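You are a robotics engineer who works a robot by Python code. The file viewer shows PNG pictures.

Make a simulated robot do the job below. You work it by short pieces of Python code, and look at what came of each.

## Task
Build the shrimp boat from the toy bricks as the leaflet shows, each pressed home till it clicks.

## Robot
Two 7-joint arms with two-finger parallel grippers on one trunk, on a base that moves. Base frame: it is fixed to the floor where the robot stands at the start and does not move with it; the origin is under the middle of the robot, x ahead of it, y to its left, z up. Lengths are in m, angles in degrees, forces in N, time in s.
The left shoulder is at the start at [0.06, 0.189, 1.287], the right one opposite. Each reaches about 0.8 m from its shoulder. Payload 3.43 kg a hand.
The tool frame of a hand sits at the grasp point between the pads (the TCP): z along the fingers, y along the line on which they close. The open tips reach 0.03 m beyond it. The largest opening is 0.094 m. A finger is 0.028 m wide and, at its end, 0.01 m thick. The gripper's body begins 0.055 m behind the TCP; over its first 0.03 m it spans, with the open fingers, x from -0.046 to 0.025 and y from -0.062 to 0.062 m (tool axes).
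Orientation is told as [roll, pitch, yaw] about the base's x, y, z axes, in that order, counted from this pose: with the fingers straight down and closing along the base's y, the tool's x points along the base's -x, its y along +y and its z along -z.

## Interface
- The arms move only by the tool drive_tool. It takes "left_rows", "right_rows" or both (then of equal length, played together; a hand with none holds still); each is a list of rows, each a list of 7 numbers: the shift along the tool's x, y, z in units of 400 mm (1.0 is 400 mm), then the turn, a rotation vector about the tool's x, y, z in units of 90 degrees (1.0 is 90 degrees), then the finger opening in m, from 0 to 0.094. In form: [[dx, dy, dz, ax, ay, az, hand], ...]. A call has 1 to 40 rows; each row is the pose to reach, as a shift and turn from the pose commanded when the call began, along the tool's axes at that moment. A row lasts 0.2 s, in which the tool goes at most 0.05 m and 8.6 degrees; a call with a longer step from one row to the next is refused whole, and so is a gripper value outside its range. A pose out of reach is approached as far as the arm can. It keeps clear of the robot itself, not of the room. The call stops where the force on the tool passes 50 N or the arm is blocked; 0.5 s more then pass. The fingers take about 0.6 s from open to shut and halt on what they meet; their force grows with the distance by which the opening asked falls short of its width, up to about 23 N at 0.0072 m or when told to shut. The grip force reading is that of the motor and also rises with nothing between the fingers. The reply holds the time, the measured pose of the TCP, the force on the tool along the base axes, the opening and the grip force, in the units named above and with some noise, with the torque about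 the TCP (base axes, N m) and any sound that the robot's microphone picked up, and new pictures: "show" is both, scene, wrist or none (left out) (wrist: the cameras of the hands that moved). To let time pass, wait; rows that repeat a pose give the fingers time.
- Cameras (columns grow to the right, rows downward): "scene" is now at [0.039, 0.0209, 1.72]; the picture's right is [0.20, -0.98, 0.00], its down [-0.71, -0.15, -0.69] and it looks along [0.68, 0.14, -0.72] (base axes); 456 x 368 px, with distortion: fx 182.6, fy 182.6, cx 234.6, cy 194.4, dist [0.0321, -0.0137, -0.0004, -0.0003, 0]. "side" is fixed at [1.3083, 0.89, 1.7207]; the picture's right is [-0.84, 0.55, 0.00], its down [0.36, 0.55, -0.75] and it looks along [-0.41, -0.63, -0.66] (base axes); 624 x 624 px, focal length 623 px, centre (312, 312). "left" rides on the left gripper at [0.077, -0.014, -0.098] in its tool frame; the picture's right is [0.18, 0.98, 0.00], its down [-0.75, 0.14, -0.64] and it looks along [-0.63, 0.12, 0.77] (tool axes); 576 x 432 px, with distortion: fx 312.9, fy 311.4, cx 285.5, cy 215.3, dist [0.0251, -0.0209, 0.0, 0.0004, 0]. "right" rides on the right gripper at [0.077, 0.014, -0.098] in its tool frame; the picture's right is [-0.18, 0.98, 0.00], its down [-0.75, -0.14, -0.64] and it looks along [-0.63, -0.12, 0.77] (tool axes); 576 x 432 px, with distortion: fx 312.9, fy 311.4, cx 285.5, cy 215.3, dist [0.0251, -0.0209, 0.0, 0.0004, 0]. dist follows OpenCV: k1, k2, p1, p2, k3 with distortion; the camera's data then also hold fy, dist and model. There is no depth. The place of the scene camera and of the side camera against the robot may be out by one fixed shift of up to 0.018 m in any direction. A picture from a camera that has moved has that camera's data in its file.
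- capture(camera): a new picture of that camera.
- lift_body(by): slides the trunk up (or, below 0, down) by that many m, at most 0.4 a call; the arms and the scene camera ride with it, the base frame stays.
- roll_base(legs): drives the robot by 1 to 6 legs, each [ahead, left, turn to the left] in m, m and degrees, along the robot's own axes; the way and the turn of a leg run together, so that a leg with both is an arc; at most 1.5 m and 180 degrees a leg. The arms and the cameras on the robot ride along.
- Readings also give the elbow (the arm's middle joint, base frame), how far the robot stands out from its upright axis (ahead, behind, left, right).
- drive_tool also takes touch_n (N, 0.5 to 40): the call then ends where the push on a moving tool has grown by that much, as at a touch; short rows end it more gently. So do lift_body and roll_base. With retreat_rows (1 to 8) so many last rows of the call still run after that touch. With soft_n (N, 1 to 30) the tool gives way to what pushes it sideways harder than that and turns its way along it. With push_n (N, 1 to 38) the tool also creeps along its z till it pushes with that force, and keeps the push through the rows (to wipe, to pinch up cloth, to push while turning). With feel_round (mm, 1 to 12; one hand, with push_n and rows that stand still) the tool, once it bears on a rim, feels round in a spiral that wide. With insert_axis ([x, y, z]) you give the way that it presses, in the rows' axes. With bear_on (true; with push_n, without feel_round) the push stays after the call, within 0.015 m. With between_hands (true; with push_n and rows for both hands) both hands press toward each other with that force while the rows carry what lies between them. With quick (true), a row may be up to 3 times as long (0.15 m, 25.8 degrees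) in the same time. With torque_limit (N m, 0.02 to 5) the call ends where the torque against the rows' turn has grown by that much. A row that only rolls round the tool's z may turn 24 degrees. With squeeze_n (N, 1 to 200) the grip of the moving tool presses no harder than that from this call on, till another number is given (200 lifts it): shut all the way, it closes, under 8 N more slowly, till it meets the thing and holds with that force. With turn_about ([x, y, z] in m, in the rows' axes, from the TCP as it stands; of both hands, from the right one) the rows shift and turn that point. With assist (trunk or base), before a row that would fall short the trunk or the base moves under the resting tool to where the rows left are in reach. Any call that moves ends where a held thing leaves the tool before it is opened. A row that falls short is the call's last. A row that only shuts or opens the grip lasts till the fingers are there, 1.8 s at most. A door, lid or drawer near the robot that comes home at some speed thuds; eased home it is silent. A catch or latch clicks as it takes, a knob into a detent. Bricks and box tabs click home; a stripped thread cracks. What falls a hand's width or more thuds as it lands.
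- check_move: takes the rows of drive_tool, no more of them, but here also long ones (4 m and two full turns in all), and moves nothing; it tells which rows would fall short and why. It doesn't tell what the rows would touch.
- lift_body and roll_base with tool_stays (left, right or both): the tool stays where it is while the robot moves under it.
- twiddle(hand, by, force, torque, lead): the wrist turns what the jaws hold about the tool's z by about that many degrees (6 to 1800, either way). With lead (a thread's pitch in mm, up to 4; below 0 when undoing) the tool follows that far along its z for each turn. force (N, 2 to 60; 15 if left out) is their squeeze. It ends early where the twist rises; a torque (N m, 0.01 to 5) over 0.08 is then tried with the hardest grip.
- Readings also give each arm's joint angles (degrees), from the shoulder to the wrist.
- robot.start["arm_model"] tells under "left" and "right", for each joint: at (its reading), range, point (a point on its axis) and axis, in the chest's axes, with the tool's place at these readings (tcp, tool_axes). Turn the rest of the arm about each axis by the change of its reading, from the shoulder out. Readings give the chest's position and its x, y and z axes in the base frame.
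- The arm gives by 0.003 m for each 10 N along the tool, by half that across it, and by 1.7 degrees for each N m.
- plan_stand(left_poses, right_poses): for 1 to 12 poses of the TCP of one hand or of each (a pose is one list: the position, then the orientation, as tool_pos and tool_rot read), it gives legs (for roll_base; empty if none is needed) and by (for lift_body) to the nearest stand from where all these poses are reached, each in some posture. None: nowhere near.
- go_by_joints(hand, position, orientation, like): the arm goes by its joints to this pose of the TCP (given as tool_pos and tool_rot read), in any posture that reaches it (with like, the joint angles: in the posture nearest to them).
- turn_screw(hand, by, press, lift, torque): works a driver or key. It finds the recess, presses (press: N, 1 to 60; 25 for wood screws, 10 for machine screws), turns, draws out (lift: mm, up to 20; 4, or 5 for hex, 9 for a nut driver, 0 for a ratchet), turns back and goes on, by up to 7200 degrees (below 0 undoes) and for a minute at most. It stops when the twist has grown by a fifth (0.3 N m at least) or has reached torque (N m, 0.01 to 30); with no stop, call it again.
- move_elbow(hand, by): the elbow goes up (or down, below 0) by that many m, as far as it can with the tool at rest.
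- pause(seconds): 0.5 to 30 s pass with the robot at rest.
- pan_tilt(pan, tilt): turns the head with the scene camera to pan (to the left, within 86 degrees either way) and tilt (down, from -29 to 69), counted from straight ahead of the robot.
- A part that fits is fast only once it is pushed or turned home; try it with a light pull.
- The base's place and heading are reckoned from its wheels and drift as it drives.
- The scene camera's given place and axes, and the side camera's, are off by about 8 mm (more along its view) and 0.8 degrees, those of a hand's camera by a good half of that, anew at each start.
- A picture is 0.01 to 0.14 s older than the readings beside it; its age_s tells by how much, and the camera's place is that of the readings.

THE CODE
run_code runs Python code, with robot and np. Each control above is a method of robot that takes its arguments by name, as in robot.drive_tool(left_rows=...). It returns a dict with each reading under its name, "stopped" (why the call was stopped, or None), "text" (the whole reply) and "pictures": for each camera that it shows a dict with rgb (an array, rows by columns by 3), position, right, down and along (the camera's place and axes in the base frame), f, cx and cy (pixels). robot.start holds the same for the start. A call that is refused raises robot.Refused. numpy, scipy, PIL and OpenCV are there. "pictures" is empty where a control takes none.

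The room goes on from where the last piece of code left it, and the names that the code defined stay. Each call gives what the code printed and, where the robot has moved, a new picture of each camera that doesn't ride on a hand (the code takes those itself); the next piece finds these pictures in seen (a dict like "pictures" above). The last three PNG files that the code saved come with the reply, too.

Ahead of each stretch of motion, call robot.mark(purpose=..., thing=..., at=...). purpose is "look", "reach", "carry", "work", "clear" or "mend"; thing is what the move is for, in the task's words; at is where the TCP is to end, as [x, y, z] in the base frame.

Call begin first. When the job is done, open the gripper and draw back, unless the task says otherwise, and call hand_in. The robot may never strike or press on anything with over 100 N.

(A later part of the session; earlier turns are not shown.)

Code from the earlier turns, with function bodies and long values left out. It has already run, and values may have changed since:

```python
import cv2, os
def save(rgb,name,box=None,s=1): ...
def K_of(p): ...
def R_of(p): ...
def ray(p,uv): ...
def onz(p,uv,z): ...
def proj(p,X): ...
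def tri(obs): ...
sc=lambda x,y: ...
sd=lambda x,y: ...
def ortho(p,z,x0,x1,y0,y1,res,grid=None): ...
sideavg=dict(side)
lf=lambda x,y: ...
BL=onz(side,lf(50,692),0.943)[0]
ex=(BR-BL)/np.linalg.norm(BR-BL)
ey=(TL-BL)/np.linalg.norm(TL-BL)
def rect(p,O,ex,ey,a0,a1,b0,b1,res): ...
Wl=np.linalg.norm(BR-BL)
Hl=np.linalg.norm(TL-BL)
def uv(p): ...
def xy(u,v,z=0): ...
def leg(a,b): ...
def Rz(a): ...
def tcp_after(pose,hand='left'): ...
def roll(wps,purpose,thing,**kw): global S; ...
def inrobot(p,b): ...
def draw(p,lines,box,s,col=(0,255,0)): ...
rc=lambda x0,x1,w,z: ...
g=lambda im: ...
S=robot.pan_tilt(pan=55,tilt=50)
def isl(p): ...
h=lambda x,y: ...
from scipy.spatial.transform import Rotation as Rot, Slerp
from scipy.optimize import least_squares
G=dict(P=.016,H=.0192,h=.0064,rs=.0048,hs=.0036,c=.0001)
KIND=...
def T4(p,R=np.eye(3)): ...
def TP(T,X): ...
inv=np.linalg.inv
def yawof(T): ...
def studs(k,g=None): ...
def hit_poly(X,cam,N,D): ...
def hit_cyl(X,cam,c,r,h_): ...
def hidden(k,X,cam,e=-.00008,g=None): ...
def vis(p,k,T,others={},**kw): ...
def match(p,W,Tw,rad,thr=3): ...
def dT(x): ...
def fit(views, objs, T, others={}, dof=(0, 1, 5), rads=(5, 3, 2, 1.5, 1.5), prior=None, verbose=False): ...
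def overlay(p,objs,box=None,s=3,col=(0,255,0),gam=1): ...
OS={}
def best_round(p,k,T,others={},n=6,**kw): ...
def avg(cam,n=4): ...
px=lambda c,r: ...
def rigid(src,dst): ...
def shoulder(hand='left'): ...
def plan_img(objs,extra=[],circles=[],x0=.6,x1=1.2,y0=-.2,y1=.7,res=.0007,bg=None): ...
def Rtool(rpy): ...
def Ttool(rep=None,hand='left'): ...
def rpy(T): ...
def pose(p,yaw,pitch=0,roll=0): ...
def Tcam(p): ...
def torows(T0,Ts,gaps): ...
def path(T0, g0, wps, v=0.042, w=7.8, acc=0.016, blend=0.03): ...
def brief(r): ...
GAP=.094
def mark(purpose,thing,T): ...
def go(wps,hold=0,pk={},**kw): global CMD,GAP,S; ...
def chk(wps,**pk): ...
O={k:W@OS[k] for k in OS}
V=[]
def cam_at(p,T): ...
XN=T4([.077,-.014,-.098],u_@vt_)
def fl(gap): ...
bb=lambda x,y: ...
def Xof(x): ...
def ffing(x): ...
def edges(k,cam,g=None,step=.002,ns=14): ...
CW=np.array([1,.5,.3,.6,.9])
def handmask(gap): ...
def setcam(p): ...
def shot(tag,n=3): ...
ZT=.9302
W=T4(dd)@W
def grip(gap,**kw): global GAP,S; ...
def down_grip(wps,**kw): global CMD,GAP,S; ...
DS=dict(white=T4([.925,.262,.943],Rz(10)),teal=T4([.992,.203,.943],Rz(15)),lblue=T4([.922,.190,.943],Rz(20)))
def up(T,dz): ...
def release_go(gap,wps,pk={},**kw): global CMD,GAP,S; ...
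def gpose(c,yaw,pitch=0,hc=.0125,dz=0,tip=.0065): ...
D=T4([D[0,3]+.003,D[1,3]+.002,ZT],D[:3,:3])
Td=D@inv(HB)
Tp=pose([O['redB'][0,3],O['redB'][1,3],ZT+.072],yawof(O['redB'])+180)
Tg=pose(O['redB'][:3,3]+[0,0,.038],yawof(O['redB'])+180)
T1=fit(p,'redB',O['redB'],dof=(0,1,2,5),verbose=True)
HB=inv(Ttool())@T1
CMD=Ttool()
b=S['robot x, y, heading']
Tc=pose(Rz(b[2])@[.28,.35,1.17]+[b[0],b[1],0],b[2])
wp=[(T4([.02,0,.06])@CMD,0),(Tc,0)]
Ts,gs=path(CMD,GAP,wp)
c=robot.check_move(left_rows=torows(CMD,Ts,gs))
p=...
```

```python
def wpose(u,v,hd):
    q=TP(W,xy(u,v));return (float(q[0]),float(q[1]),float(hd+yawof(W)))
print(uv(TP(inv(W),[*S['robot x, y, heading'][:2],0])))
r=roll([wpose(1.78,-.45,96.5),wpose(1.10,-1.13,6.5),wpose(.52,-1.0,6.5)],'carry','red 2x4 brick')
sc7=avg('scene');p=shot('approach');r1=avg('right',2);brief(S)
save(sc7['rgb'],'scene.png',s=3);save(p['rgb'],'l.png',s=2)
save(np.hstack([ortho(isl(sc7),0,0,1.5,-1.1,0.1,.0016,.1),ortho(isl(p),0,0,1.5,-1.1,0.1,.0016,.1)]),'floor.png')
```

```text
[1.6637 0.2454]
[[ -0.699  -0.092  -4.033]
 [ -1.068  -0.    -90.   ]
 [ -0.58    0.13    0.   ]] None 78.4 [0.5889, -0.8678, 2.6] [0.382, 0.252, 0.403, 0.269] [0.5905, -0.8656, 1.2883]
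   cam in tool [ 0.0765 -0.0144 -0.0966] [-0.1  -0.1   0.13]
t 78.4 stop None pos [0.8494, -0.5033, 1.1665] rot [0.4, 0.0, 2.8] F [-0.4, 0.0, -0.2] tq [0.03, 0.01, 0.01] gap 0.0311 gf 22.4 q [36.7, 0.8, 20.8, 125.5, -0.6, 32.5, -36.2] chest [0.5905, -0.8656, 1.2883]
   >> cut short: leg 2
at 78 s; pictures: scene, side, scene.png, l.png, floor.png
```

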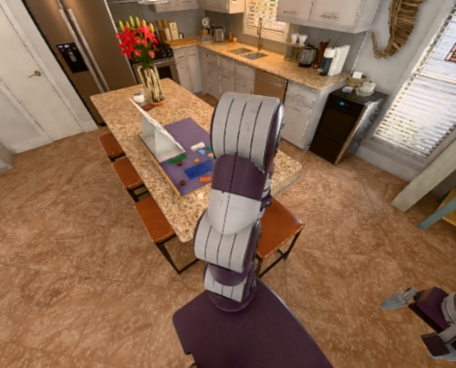

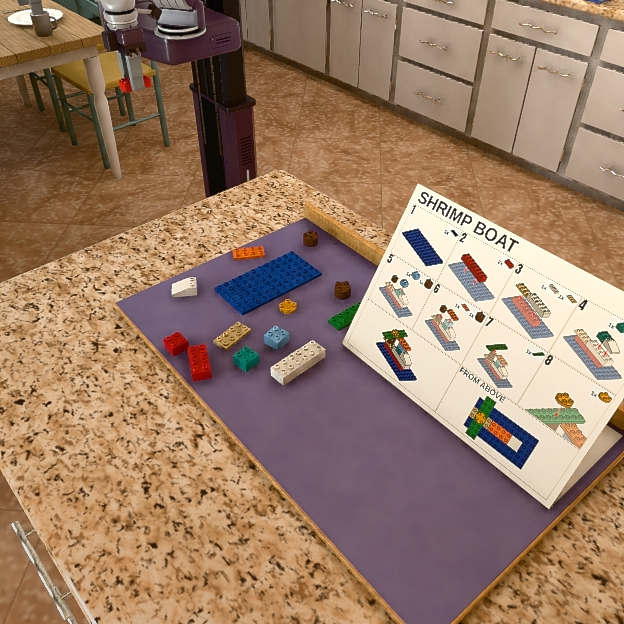

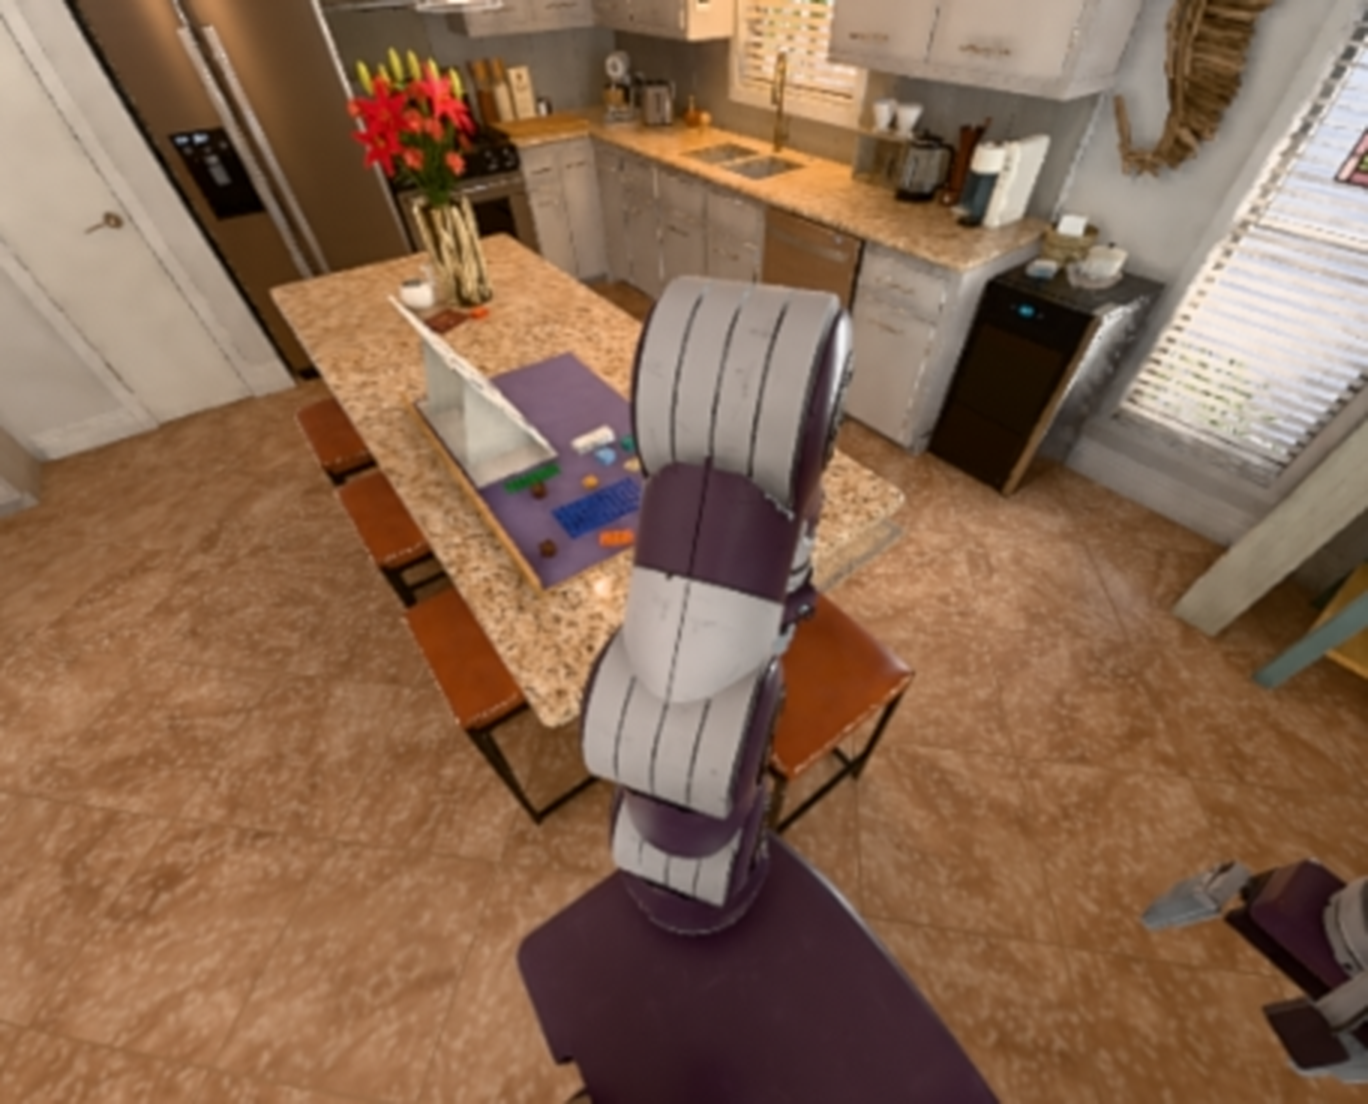

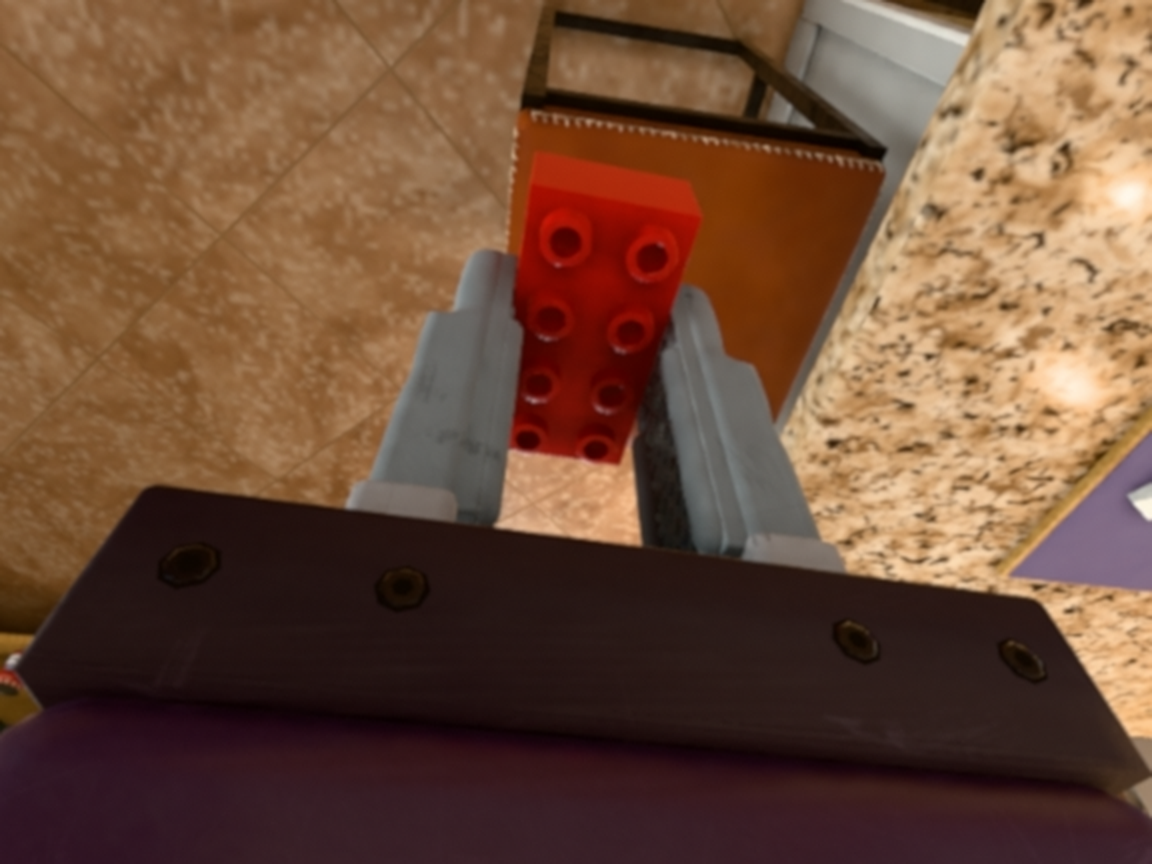

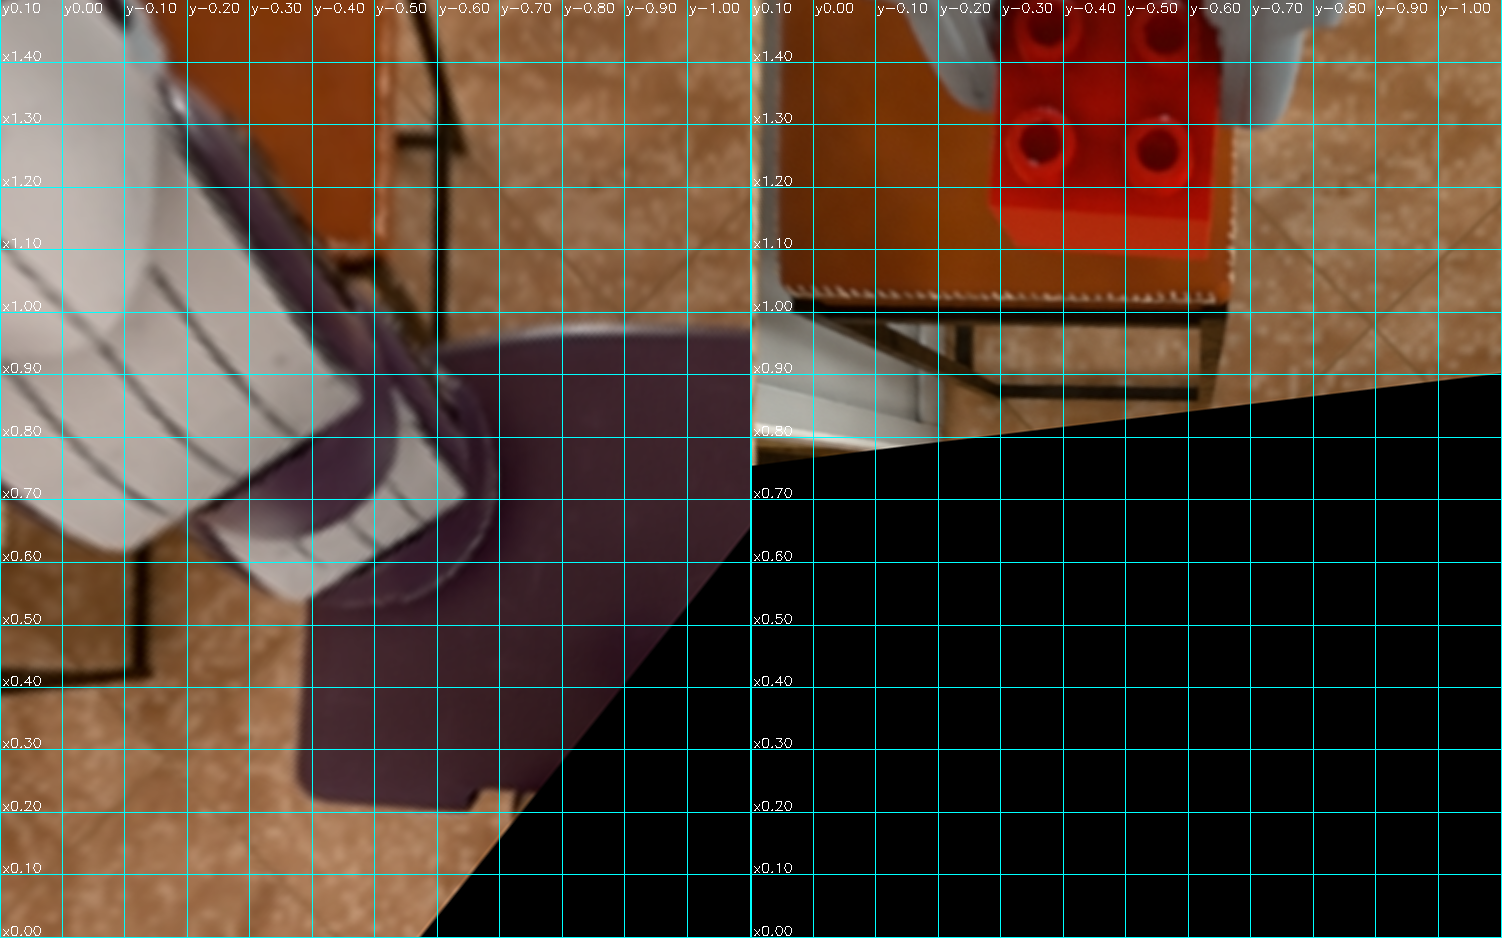

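```python
print(S['text'])
sideavg2=avg('side',8)
for k in ['white','teal','lblue']:
    T=inv(W)@O[k];T=T4([T[0,3]-.006,T[1,3]-.002,.943],Rz(yawof(T)%180));OS[k]=fit(sideavg2,k,T,rads=(7,4,3,2,1.5,1));print(k,OS[k][:3,3],yawof(OS[k]),fit.info)
t3=lambda x,y:(x/3-.5,y/3-.5)
I=isl(sc7);print('corner/edges scene',onz(I,[t3(548,722),t3(272,290),t3(903,492)],.915))
print('side',onz(isl(sideavg2),[(279,169),(0,281),(385,229)],.93))
print('hand end edge',onz(isl(p),[h(990,0),h(790,440)],.915),'tray corner',onz(isl(p),h(1008,575),.93),'side tray corner',onz(isl(sideavg2),(117,303),.943))
print('robot',uv(S['robot x, y, heading']))
# robot in the side frame, from the held brick
Th_=Ttool()@HB;q=onz(sideavg2,(134,79),Th_[2,3]+.019+.018)[0];print('brick side',uv(q),'odom',uv(Th_[:3,3]))
src=[];dst=[]
for k,c,z in [('brownA',(548,548),.012),('brownB',(539,489),.012),('yellow',(591,481),.005),('lblue',(606,455),.012),('white',(593,438),.012),('green',(531,477),.005)]:
    dst.append(onz(sc7,t3(*c),.92+z)[0][:2]);src.append(OS[k][:2,3])
W2=rigid(src,dst);print(yawof(W2),uv(TP(W2,OS['blue'][:3,3])),uv(OS['blue'][:3,3]))
save(np.hstack([ortho(isl(sc7),.915,0.3,1.5,-.7,0.5,.0016,.1),ortho(isl(p),.915,0.3,1.5,-.7,.5,.0016,.1)]),'top.png')
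b=inrobot(sideavg2,S['robot x, y, heading'])
save(g(draw(b,[rc(-.21,-.07,.11,z) for z in (.7,.92)]+[rc(-.12,.15,.22,1.10)],(90,0,320,220),5)),'side.png')
```

```text
time: 78.4
left_tool_pos: [0.8494, -0.5033, 1.1665]
left_tool_rot: [0.4, 0.0, 2.8]
left_contact_force: [-0.4, 0.0, -0.2]
left_torque: [0.03, 0.01, 0.01]
left_finger_gap: 0.0311
left_finger_force: 22.4
left_joint angles: [36.7, 0.8, 20.8, 125.5, -0.6, 32.5, -36.2]
left_elbow: [0.7106, -0.6152, 1.5799]
right_tool_pos: [0.9258, -0.9653, 1.2392]
right_tool_rot: [-0.1, 0.2, 2.6]
right_contact_force: [0.1, 0.6, 0.2]
right_torque: [0.0, -0.01, -0.01]
right_finger_gap: 0.0939
right_finger_force: 0.1
right_joint angles: [-15.3, -1.1, 9.5, 123.3, 0.0, 48.3, 15.3]
right_elbow: [0.7039, -1.0351, 1.5963]
trunk travel left (down, up): [-0.86, 0.13]
robot x, y, heading: [0.5889, -0.8678, 2.6]
stands out: [0.382, 0.252, 0.403, 0.269]
chest position: [0.5905, -0.8656, 1.2883]
chest axes: [[0.9989, 0.0468, -0.0024], [-0.0468, 0.9989, -0.0002], [0.0024, 0.0003, 1.0]]
head pan, tilt: [55.0, 49.9]
cut short: leg 2
white [0.9205 0.2556 0.943 ] 9.793757196769587 {'n': 545, 'mad': 0.315, 'x': array([ 0.43, -2.3 ,  0.  ,  0.  ,  0.  , -0.72])}
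teal [0.9914 0.2003 0.943 ] 14.70765520999306 {'n': 226, 'mad': 0.298, 'x': array([ 1.45, -4.05,  0.  ,  0.  ,  0.  , -0.12])}
lblue [0.921 0.184 0.943] 20.066977093970547 {'n': 233, 'mad': 0.206, 'x': array([-0.73, -3.91,  0.  ,  0.  ,  0.  , -0.12])}
corner/edges scene [[ 0.5402 -0.3901  0.915 ]
 [ 0.5849  1.5961  0.915 ]
 [ 1.4145 -0.3922  0.915 ]]
side [[ 0.5328 -0.4402  0.93  ]
 [ 1.2535 -0.4332  0.93  ]
 [ 0.5177 -0.0661  0.93  ]]
hand end edge [[ 0.7254 -0.4129  0.915 ]
 [ 0.9948 -0.4107  0.915 ]] tray corner [[ 1.1093 -0.181   0.93  ]] side tray corner [[ 1.107  -0.2018  0.943 ]]
robot [ 0.4869 -0.9289]
brick side [ 0.7924 -0.6434] odom [ 0.7852 -0.5958]
-2.4560241775156206 [ 0.8694 -0.0234] [ 0.8451 -0.0659]
at 78 s; pictures: top.png, side.png
```

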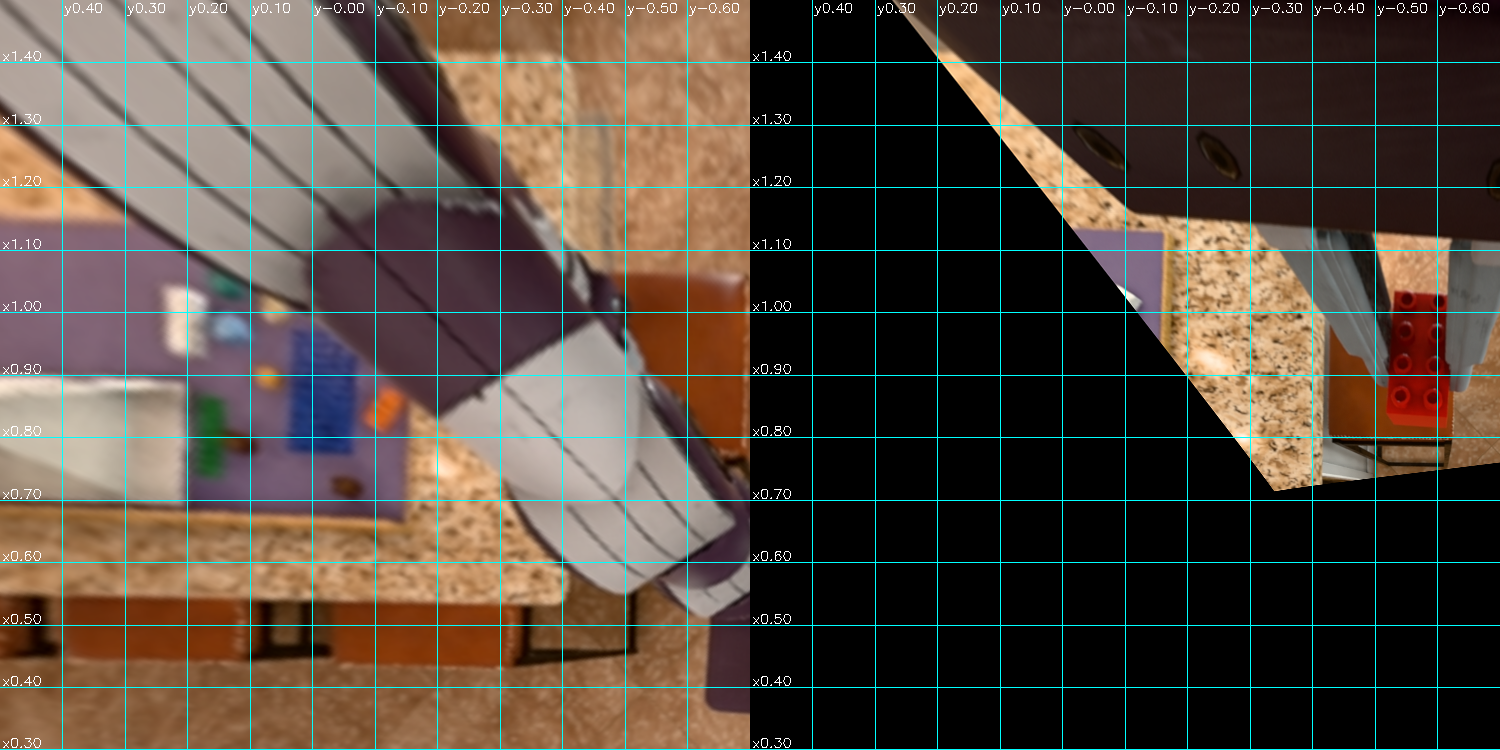

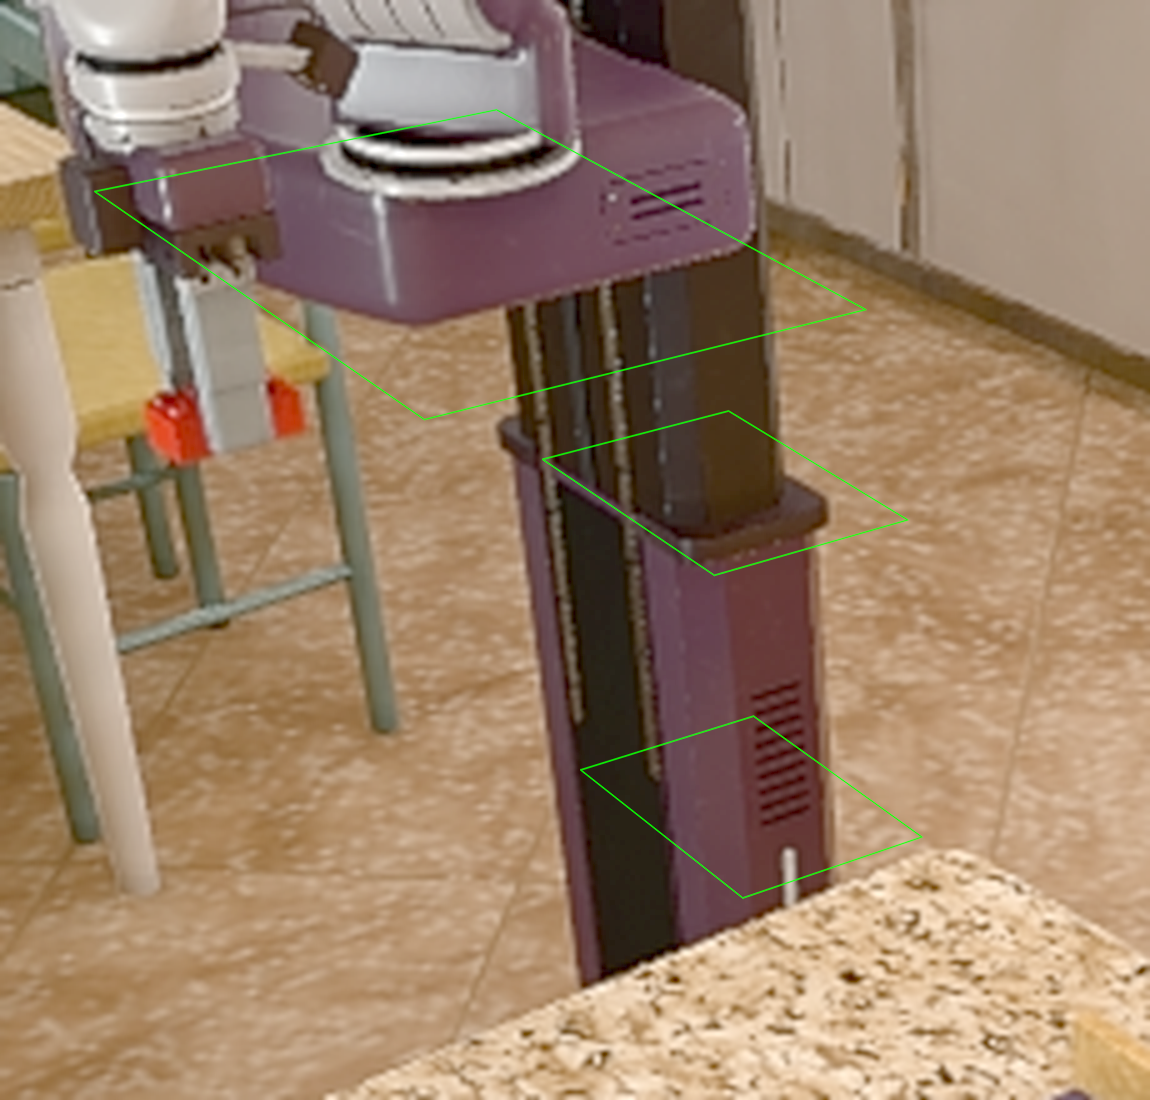

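```python
w=xy(.548,-.415)
r=roll([(w[0],w[1],5.0)],'carry','red 2x4 brick');brief(S);print(uv(S['robot x, y, heading']))
sc8=avg('scene');p=shot('arrive')
save(p['rgb'],'l.png',s=2.5)
```

```text
[[0.037 0.516 2.4  ]] None 81.9 [0.5909, -0.3582, 4.5] [0.38, 0.251, 0.405, 0.268] [0.5914, -0.3542, 1.2869]
t 81.9 stop None pos [0.8387, 0.0158, 1.1658] rot [0.4, -0.1, 4.3] F [0.3, 0.4, 0.6] tq [-0.02, -0.01, -0.01] gap 0.0311 gf 23.1 q [36.7, 0.8, 20.8, 125.5, -0.5, 32.5, -36.2] chest [0.5914, -0.3542, 1.2869]
[ 0.5466 -0.4228]
   cam in tool [ 0.0763 -0.0128 -0.0985] [-0.07 -0.02 -0.05]
at 82 s; pictures: scene, side, l.png
```

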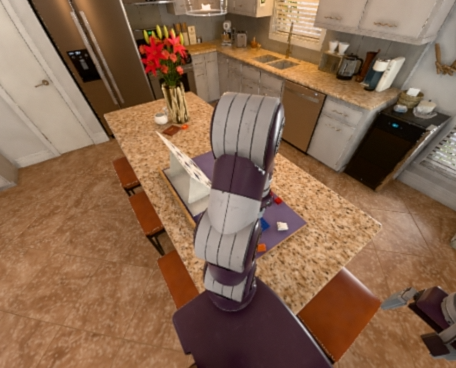

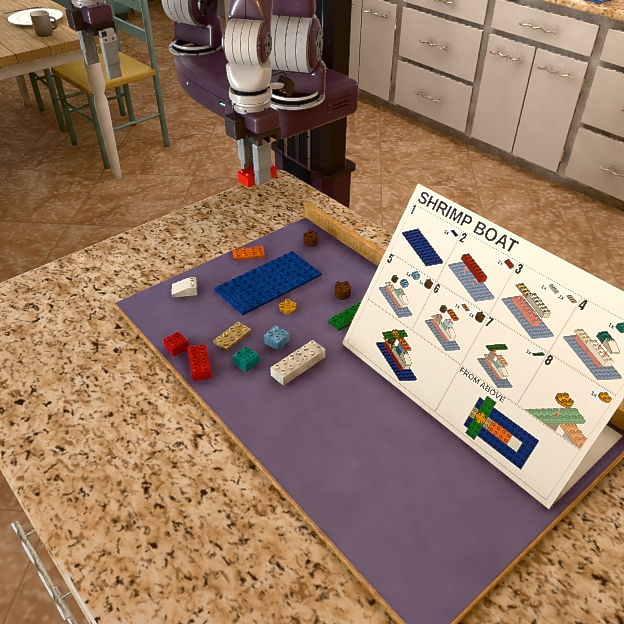

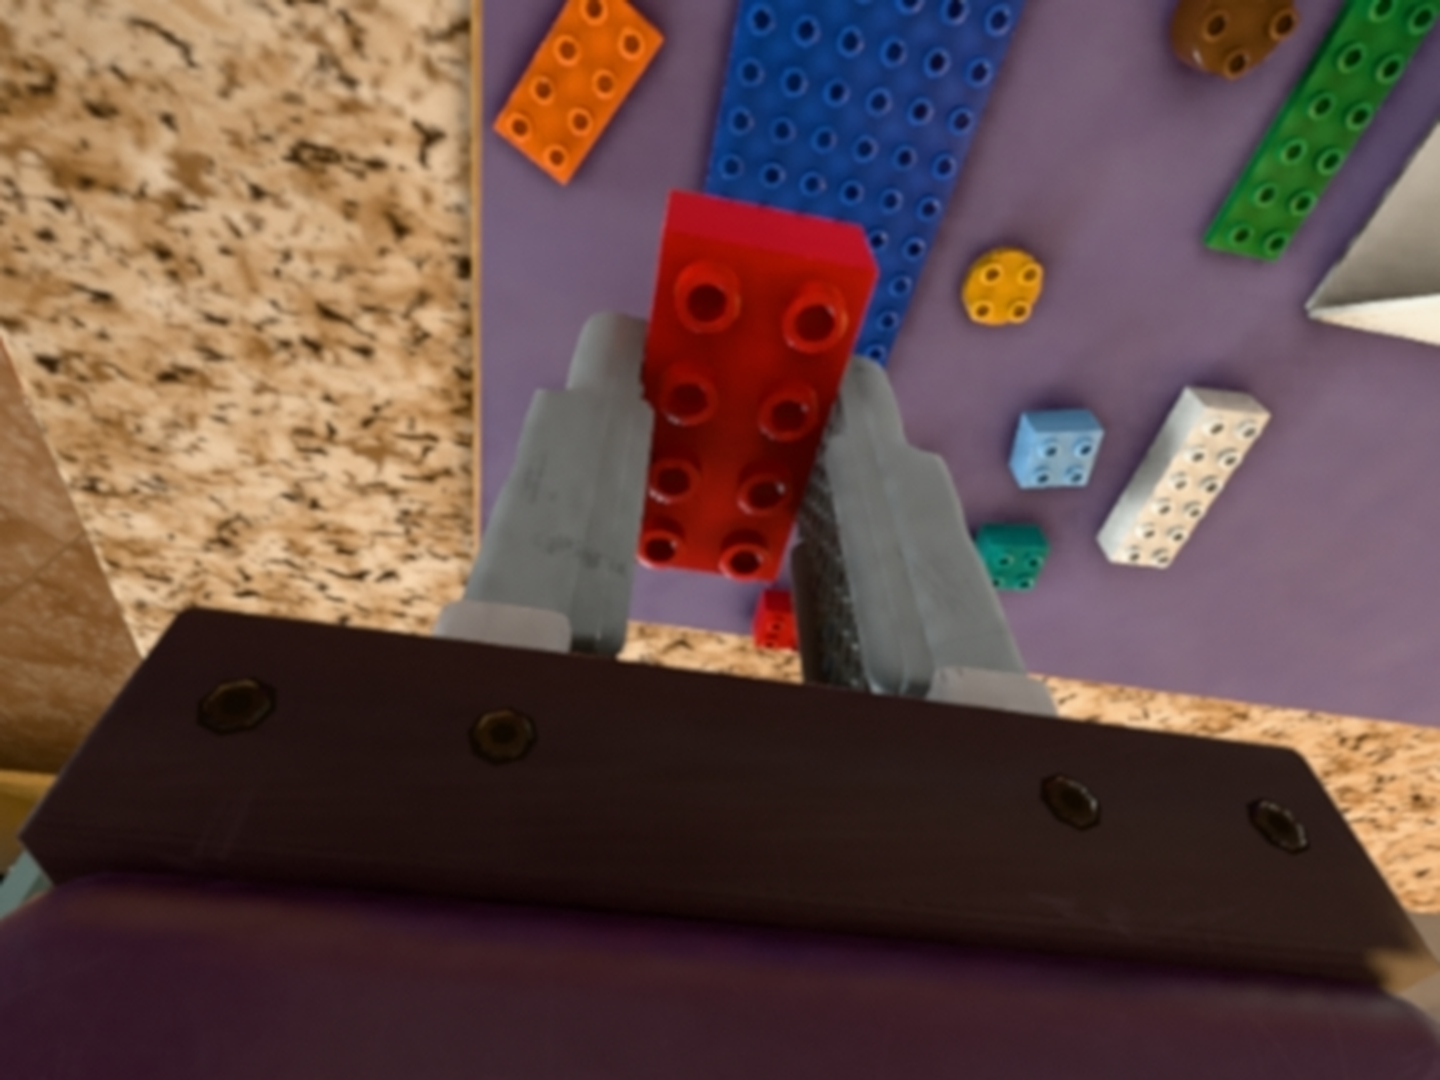

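```python
t25=lambda x,y:(x/2.5-.5,y/2.5-.5)
def addmask(p,k,T):
    n,m,hh,_=KIND[k];B=np.array([[a*n*.008,b*m*.008,z] for a in(-1,1) for b in(-1,1) for z in(0,G[hh]+.002)])
    mm=np.zeros((432,576),np.uint8);cv2.fillConvexPoly(mm,cv2.convexHull(proj(p,TP(T,B)).round().astype(np.int32)),1)
    q=dict(p);q['mask']=p['mask']|(cv2.dilate(mm,np.ones((9,9),np.uint8))>0);return q
src=[];dst=[]
for k,c,z in [('orange',(578,84),.009),('yellow',(1007,293),.01),('lblue',(1064,463),.023),('white',(1192,499),.023),('teal',(1016,572),.023)]:
    dst.append(onz(p,t25(*c),ZT+z)[0][:2]);src.append(OS[k][:2,3])
W=rigid(src,dst);W[2,3]=ZT-.943;print(yawof(W),TP(W,np.c_[src,np.zeros(5)])[:,:2]-dst)
Ofar=O;O={k:W@OS[k] for k in OS if k!='redB'}
pm=addmask(p,'redB',Ttool()@HB)
for k in ['blue','orange','yellow','lblue','white','teal','green','brownB']:
    T=fit(pm,k,O[k],O,rads=(6,4,3,2));T=fit(pm,k,T,O,dof=(0,1,2,5),rads=(2,1.5,1),prior=np.array([0,0,.3,0,0,0]));print(k,T[:3,3],round(yawof(T),1),((T-O[k])[:3,3]*1000).round(1),fit.info)
    O[k]=T
sh=shoulder();print(sh)
for k in O: print(k,round(np.linalg.norm((O[k][:3,3]-sh)[:2]),3))
save(overlay(pm,O,s=2.5),'l.png')
```

```text
-2.7396436241568343 [[-0.002  -0.0051]
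 [-0.0012 -0.0003]
 [ 0.0007  0.0023]
 [ 0.0004  0.0016]
 [ 0.0021  0.0017]]
blue [0.7569 0.0579 0.9285] 3.4 [-94.4  -5.2  -1.7] {'n': 612, 'mad': 0.544, 'x': array([ 0.06,  0.26, -1.69,  0.  ,  0.  , -0.11])}
orange [ 0.8378 -0.0383  0.9299] -25.2 [ 3.3  4.  -0.3] {'n': 280, 'mad': 0.243, 'x': array([ 0.08,  0.  , -0.29,  0.  ,  0.  , -0.07])}
yellow [0.867  0.1489 0.9304] 13.4 [ 1.3 -0.5  0.2] {'n': 163, 'mad': 0.369, 'x': array([-0.22, -0.27,  0.17,  0.  ,  0.  , -2.5 ])}
lblue [0.933  0.2121 0.9291] 17.1 [ 0.5 -1.2 -1.1] {'n': 208, 'mad': 0.21, 'x': array([ 0.66,  0.52, -1.1 ,  0.  ,  0.  ,  0.09])}
white [0.9352 0.2812 0.9303] 7.6 [-0.1 -3.6  0.1] {'n': 498, 'mad': 0.309, 'x': array([-0.18, -0.24,  0.12,  0.  ,  0.  , -0.01])}
teal [1.0037 0.225  0.9302] 18.8 [ 0.2 -1.2 -0. ] {'n': 17, 'mad': 0.093, 'x': array([ 0.98,  1.26, -0.05,  0.  ,  0.  ,  5.62])}
green [0.7649 0.2355 0.9271] 3.6 [ 0.5  0.1 -3.1] {'n': 426, 'mad': 0.317, 'x': array([ 0.37,  2.27, -3.15,  0.  ,  0.  ,  0.03])}
brownB [0.759  0.1785 0.9247] 102.0 [ 3.6  0.4 -5.5] {'n': 59, 'mad': 0.394, 'x': array([ 3.3 , -1.  , -5.5 ,  0.  ,  0.  , -2.81])}
[ 0.636  -0.1617  1.2871]
blue 0.251
orange 0.237
slope 0.392
tan 0.477
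red22 0.531
redA 0.559
yellow 0.387
brownA 0.175
brownB 0.362
lblue 0.477
teal 0.534
white 0.535
green 0.418
at 82 s; pictures: l.png
```

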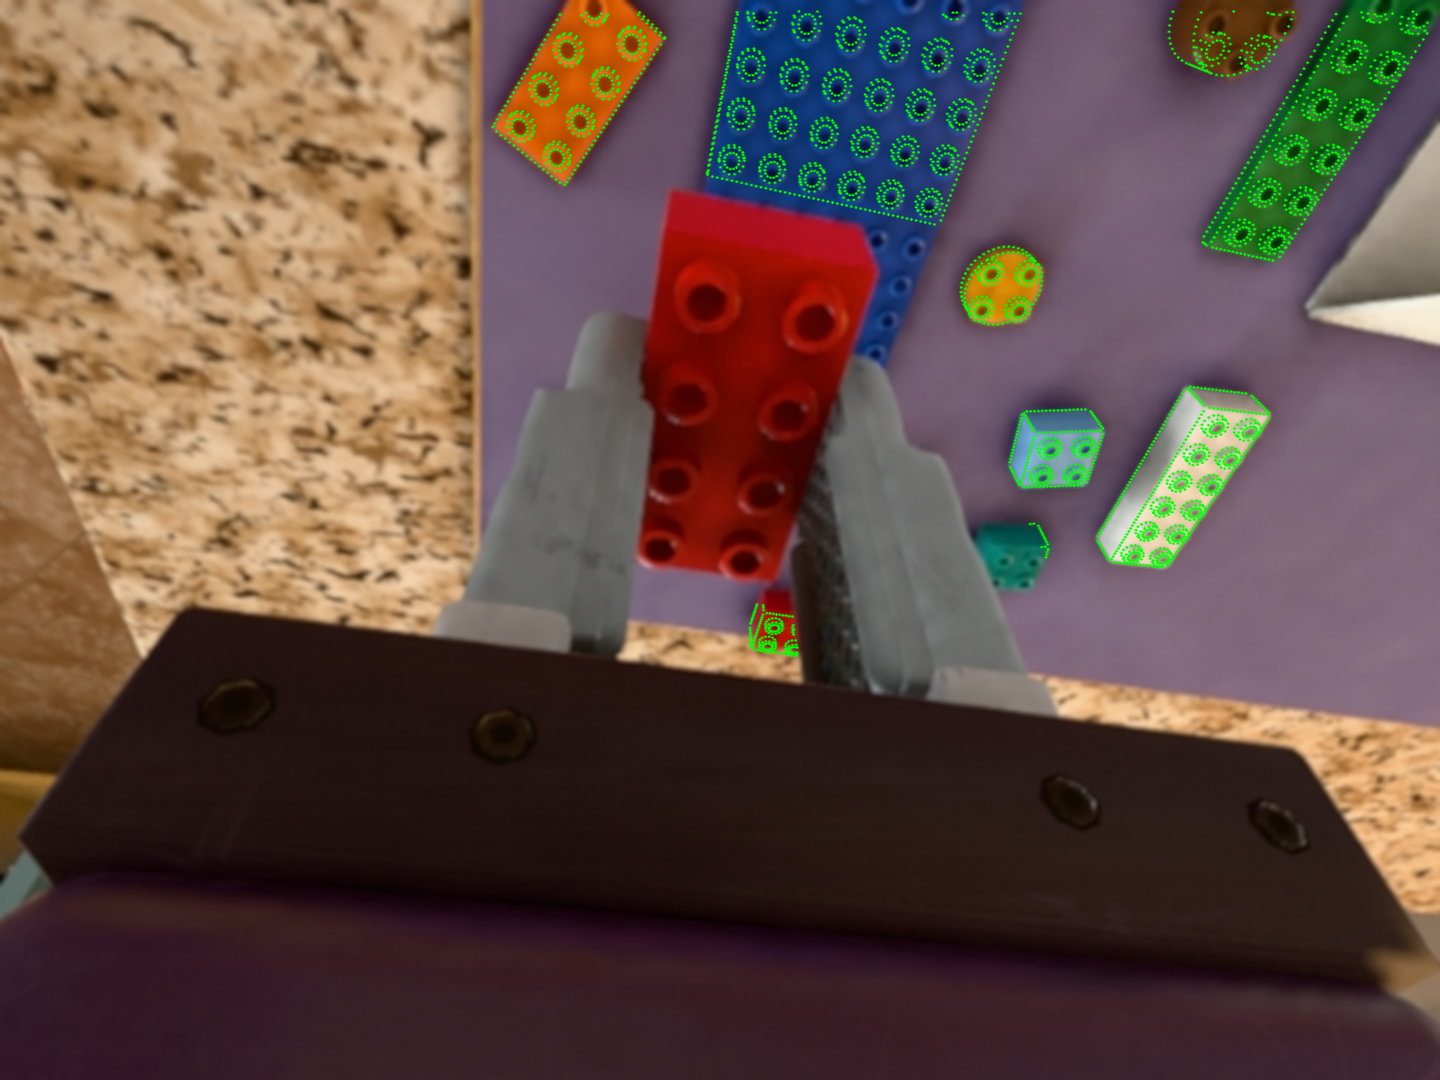

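```python
_fit0=fit
def fit(*a,prior=None,**kw):
    T=_fit0(*a,prior=np.full(6,.25) if prior is None else np.maximum(prior,.25),**kw);return T
Xs=[inv(v['tool'])@v['Trep'] for i,v in enumerate(V)]
XR=T4(np.mean([x[:3,3] for x in Xs],0),Rot.from_matrix([x[:3,:3] for x in Xs]).mean().as_matrix());print(XR[:3,3],np.std([x[:3,3] for x in Xs],0),Rot.from_matrix(XR[:3,:3]@XN[:3,:3].T).as_rotvec(degrees=True))
T=T4([.002,.0015,0])@W@OS['blue'];T=fit(pm,'blue',T,{},rads=(3,2,2,1.5));T=fit(pm,'blue',T,{},dof=(0,1,2,5),rads=(2,1.5,1));print(T[:3,3],yawof(T),fit.info);O['blue']=T
O['brownB']=fit(pm,'brownB',T4([.7575,.177,ZT],Rz(62)),rads=(3,2,1.5));print(O['brownB'][:3,3],yawof(O['brownB']))
save(overlay(pm,O,s=2.5),'l.png')
# consistency of pose sources on static bricks at the far stand
for k,T0,tags in [('white',Ofar['white'],['white down','teal down','lblue down']),('redB',Ofar['redB'],['lblue pre','lblue held','redB pre']),('tan',T4([.007,.004,0])@Ofar['tan'],['teal down','lblue down']),('white',T4([1.038,.5847,.9303],Rz(45)),['white hover','white pre'])]:
    for v in V:
        if v['tag'] in tags:
            T=fit(v,k,T4(T0[:3,3],Rz(yawof(T0))),rads=(8,5,3,2));T=fit(v,k,T,dof=(0,1,2,5),rads=(3,2,1.5,1.5));T2=v['Trep']@inv(XR)@inv(v['tool'])@T
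            print(k,v['tag'],(T[:3,3]*1000).round(1),round(yawof(T),2),'|',(T2[:3,3]*1000).round(1),round(yawof(T2),2),fit.info['n'],fit.info['mad'])
for v in V: print(v['tag'],(((v['Trep']@inv(XR))-v['cmd'])[:3,3]*1000).round(1),((v['tool']-v['cmd'])[:3,3]*1000).round(1))
```

```text
[ 0.0775 -0.0143 -0.0977] [0.0009 0.0008 0.0009] [-0.0222 -0.108   0.0833]
[0.8549 0.0639 0.9285] 3.4366999321980622 {'n': 870, 'mad': 0.322, 'x': array([ 0.31,  0.31, -1.67,  0.  ,  0.  ,  0.09])}
[0.7588 0.176  0.9302] 62.335757827354605
white white down [953.7 281.3 929.5] -173.97 | [952.5 282.8 930. ] -174.03 412 0.313
white teal down [953.4 282.3 929.7] -173.82 | [953.8 283.5 928.9] -173.9 182 0.261
white lblue down [954.4 281.8 928.3] -173.92 | [954.8 282.  929.1] -173.96 401 0.303
redB lblue pre [915.3 491.2 928.9] 29.06 | [915.5 492.4 929. ] 29.07 282 0.234
redB lblue held [915.2 491.5 930.1] 28.95 | [915.9 491.  929.9] 29.01 258 0.232
redB redB pre [914.7 490.1 929.4] 28.93 | [916.9 491.  929.4] 29.08 385 0.252
tan teal down [1006.   155.4  930.3] 14.6 | [1006.2  156.4  929.3] 14.53 136 0.265
tan lblue down [1008.4  151.8  929.4] 14.48 | [1008.7  151.9  930.1] 14.44 174 0.367
white white hover [1038.   584.8  930.6] 44.81 | [1039.2  584.   929.2] 44.97 543 0.233
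white white pre [1037.9  584.6  930.2] 44.87 | [1037.4  583.8  929.8] 44.9 497 0.221
white hover [ 1.1 -0.8 -1.3] [0. 0. 0.]
white pre [ 0.2 -0.9  0.1] [0.7 0.  0.4]
white held [2.5 0.2 0.2] [ 2.7 -0.2 -0.6]
white down [ 0.1 -0.8  0.1] [ 1.3 -2.2 -0.4]
teal pre [ 3.9 -0.2  1.9] [3.8 0.8 0.5]
teal held [-0.8 -1.1 -0.3] [-1.3 -1.7  1.5]
teal down [ 0.   0.6 -0.5] [-0.2 -0.3  0.3]
lblue pre [ 0.5  3.7 -1.4] [ 0.1  2.5 -1.7]
lblue held [-0.6 -1.   0.9] [-1.5 -0.6  0.9]
lblue down [ 1.8 -2.2 -0.3] [ 1.3 -2.4 -1.1]
redB pre [2.2 4.  3.1] [0.1 3.1 3.1]
redB held [-0.2 -2.  -0.8] [ 0.3 -1.4 -1.6]
carry [ 0.6  0.3 -2.8] [ 0.4  0.3 -2.8]
approach [ -435.  -1145.8    -4.6] [ -436.  -1145.6    -3.5]
arrive [-445.6 -624.9   -3.4] [-446.7 -626.5   -4.2]
at 82 s; pictures: l.png
```

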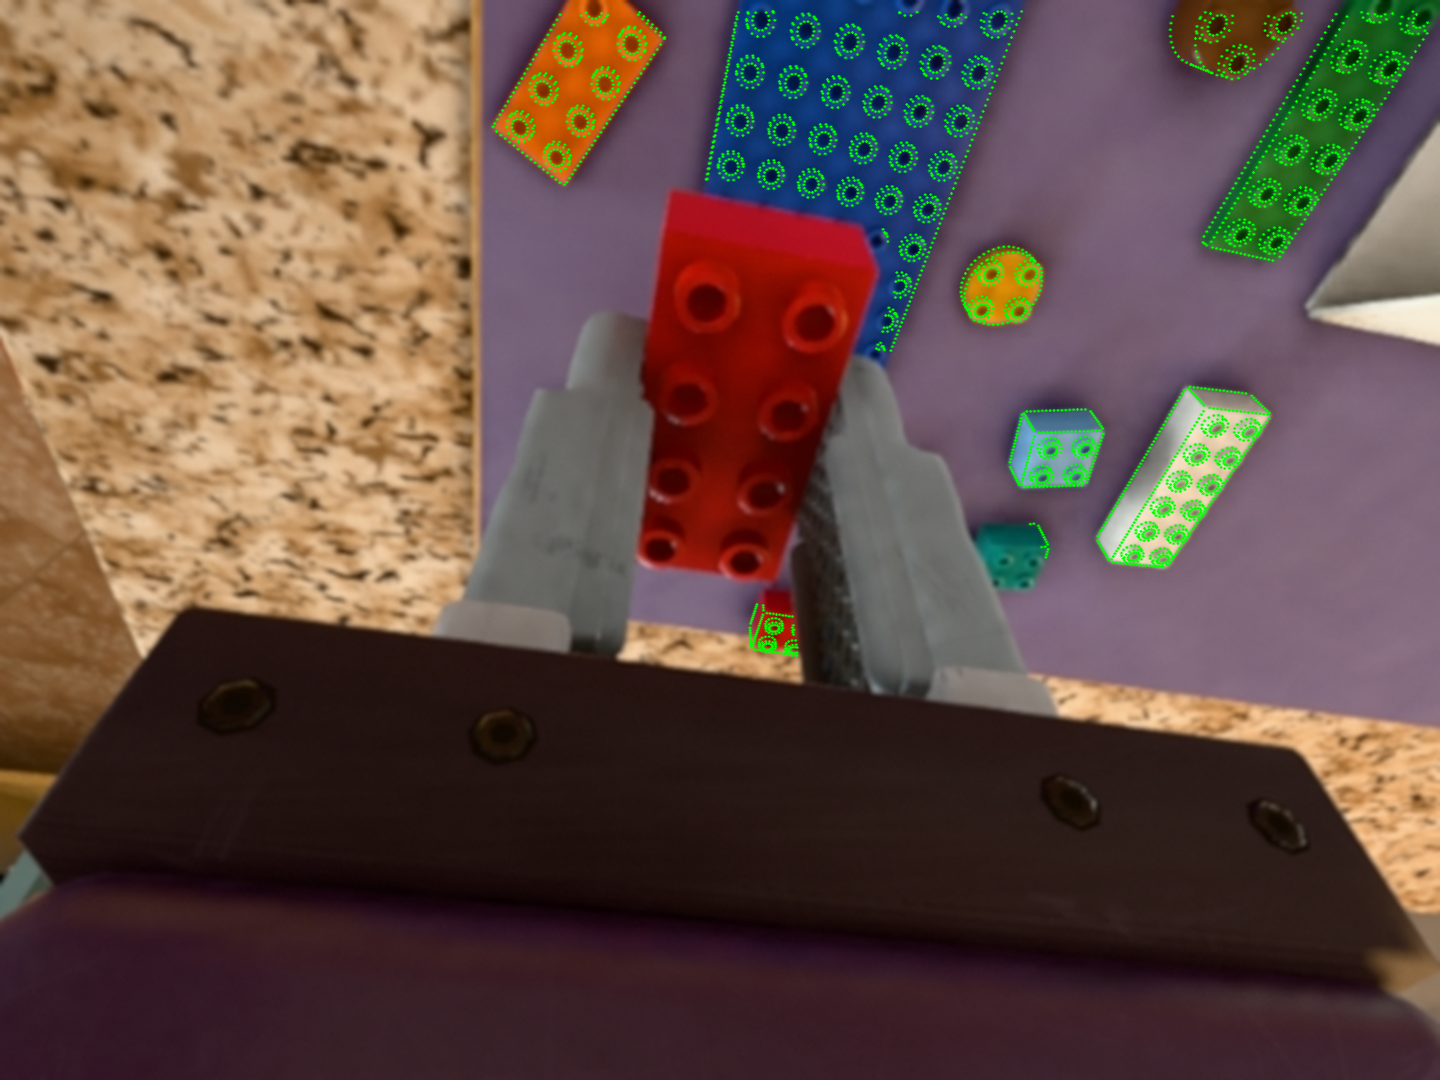

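```python
H_,h_=G['H'],G['h']
MODEL=dict(blue=T4([0,0,0]),redB=T4([-.048,0,h_]),redA=T4([.016,0,h_]),white=T4([.016,0,h_+H_]),tan=T4([-.064,0,h_+H_]),teal=T4([0,0,h_+2*H_]),slope=T4([.04,0,h_+2*H_]),lblue=T4([0,0,h_+3*H_]),brownB=T4([-.064,0,2*h_+H_]),orange=T4([0,0,h_+4*H_]),brownA=T4([-.064,0,2*h_+2*H_]),green=T4([-.064,0,2*h_+3*H_],Rz(90)),yellow=T4([-.064,0,3*h_+3*H_]))
LF=rect(sideavg,BL,ex,ey,0,Wl,0,Hl,0.0001)
def panel(c3,names,box):
    Lc,Fc,Rc=[np.array(c,float)*3 for c in c3];ax=(Fc-Lc)/.192;ay=(Rc-Fc)/.096
    s=np.hypot(ax[0],ay[0]);se=np.hypot(ax[1],ay[1])/s;az=np.array([0,-s*np.sqrt(1-se**2)]);M=np.stack([ax,ay,az],1)
    d=np.cross(M[0],M[1]);d/=np.linalg.norm(d);d*=np.sign(d[2]);cam=d*50;im=LF.copy()
    for k in names:
        T=MODEL[k];P,Tn,C=edges(k,TP(inv(T),cam));P=P[(C==0)|(C==3)];X=TP(T,P);ok=np.ones(len(X),bool)
        for k2 in names: ok&=~hidden(k2,TP(inv(MODEL[k2]),X),TP(inv(MODEL[k2]),cam))
        for q in (X[ok]-[-.096,-.048,h_])@M.T+Lc: cv2.circle(im,(int(q[0]),int(q[1])),2,(255,0,255),-1)
    return cv2.resize(im[box[1]*3:box[3]*3,box[0]*3:box[2]*3],(760,600))
N_=list(MODEL)
A=[panel([(736,298),(964,382),(1044,320)],N_[:3],(710,130,1065,410)),panel([(1083,298),(1308,382),(1386,321)],N_[:5],(1055,130,1410,410)),panel([(416,616),(605,684),(671,631)],N_[:9],(370,430,725,710)),panel([(208,888),(452,977),(540,909)],N_,(200,715,555,995))]
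save(np.vstack([np.hstack(A[:2]),np.hstack(A[2:])]),'a.png')
# brick dimensions from close views
def geofit(items,keys):
    g0=dict(G);Ts=[T for _,_,T in items];x=np.zeros(len(keys)+4*len(items))
    def un(x):
        g_=dict(g0)
        for i,k in enumerate(keys): g_[k]=g0[k]+x[i]/1000
        return g_,[Ts[i]@dT(np.r_[x[len(keys)+4*i:len(keys)+4*i+3],0,0,x[len(keys)+4*i+3]]) for i in range(len(items))]
    for it in range(4):
        g_,TT=un(x);G.update(g_);M=[]
        for (v,k,_),T in zip(items,TT):
            P,Tn,C,idx=vis(v,k,T);q,n,w=match(v,TP(T,P),Tn@T[:3,:3].T,1.5);M.append((idx,q,n,w*CW[C]))
        def f(x):
            g_,TT=un(x);return np.concatenate([((proj(v,TP(T,edges(k,TP(inv(T),v['position']),g_)[0][idx]))-q)*n).sum(1)*w for (v,k,_),T,(idx,q,n,w) in zip(items,TT,M)])
        s=least_squares(f,x,loss='cauchy',f_scale=.4);x=s.x
    G.update(g0);print(un(x)[0],np.median(abs(s.fun[s.fun!=0])));return un(x)
Vt={v['tag']:v for v in V};its=[]
for tag,k,T0 in [('white down','white',Ofar['white']),('lblue down','white',Ofar['white']),('lblue down','tan',T4([1.0084,.1518,.9294],Rz(14.5))),('lblue held','redB',Ofar['redB']),('redB pre','redB',Ofar['redB']),('teal down','white',Ofar['white']),('teal down','tan',T4([1.006,.1554,.9303],Rz(14.6)))]:
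    its.append((Vt[tag],k,fit(Vt[tag],k,T4(T0[:3,3],Rz(yawof(T0))),dof=(0,1,2,5))))
geofit(its,['H','h','rs','hs','ri','c']);
```

```text
{'P': 0.016, 'H': np.float64(0.019004245132214423), 'h': np.float64(0.00596183492395712), 'rs': np.float64(0.004686040505370487), 'hs': np.float64(0.004151123769798336), 'c': np.float64(9.789692323931486e-05), 'ri': np.float64(0.0027844103776097097)} 0.10840533026100438
at 82 s; pictures: a.png
```

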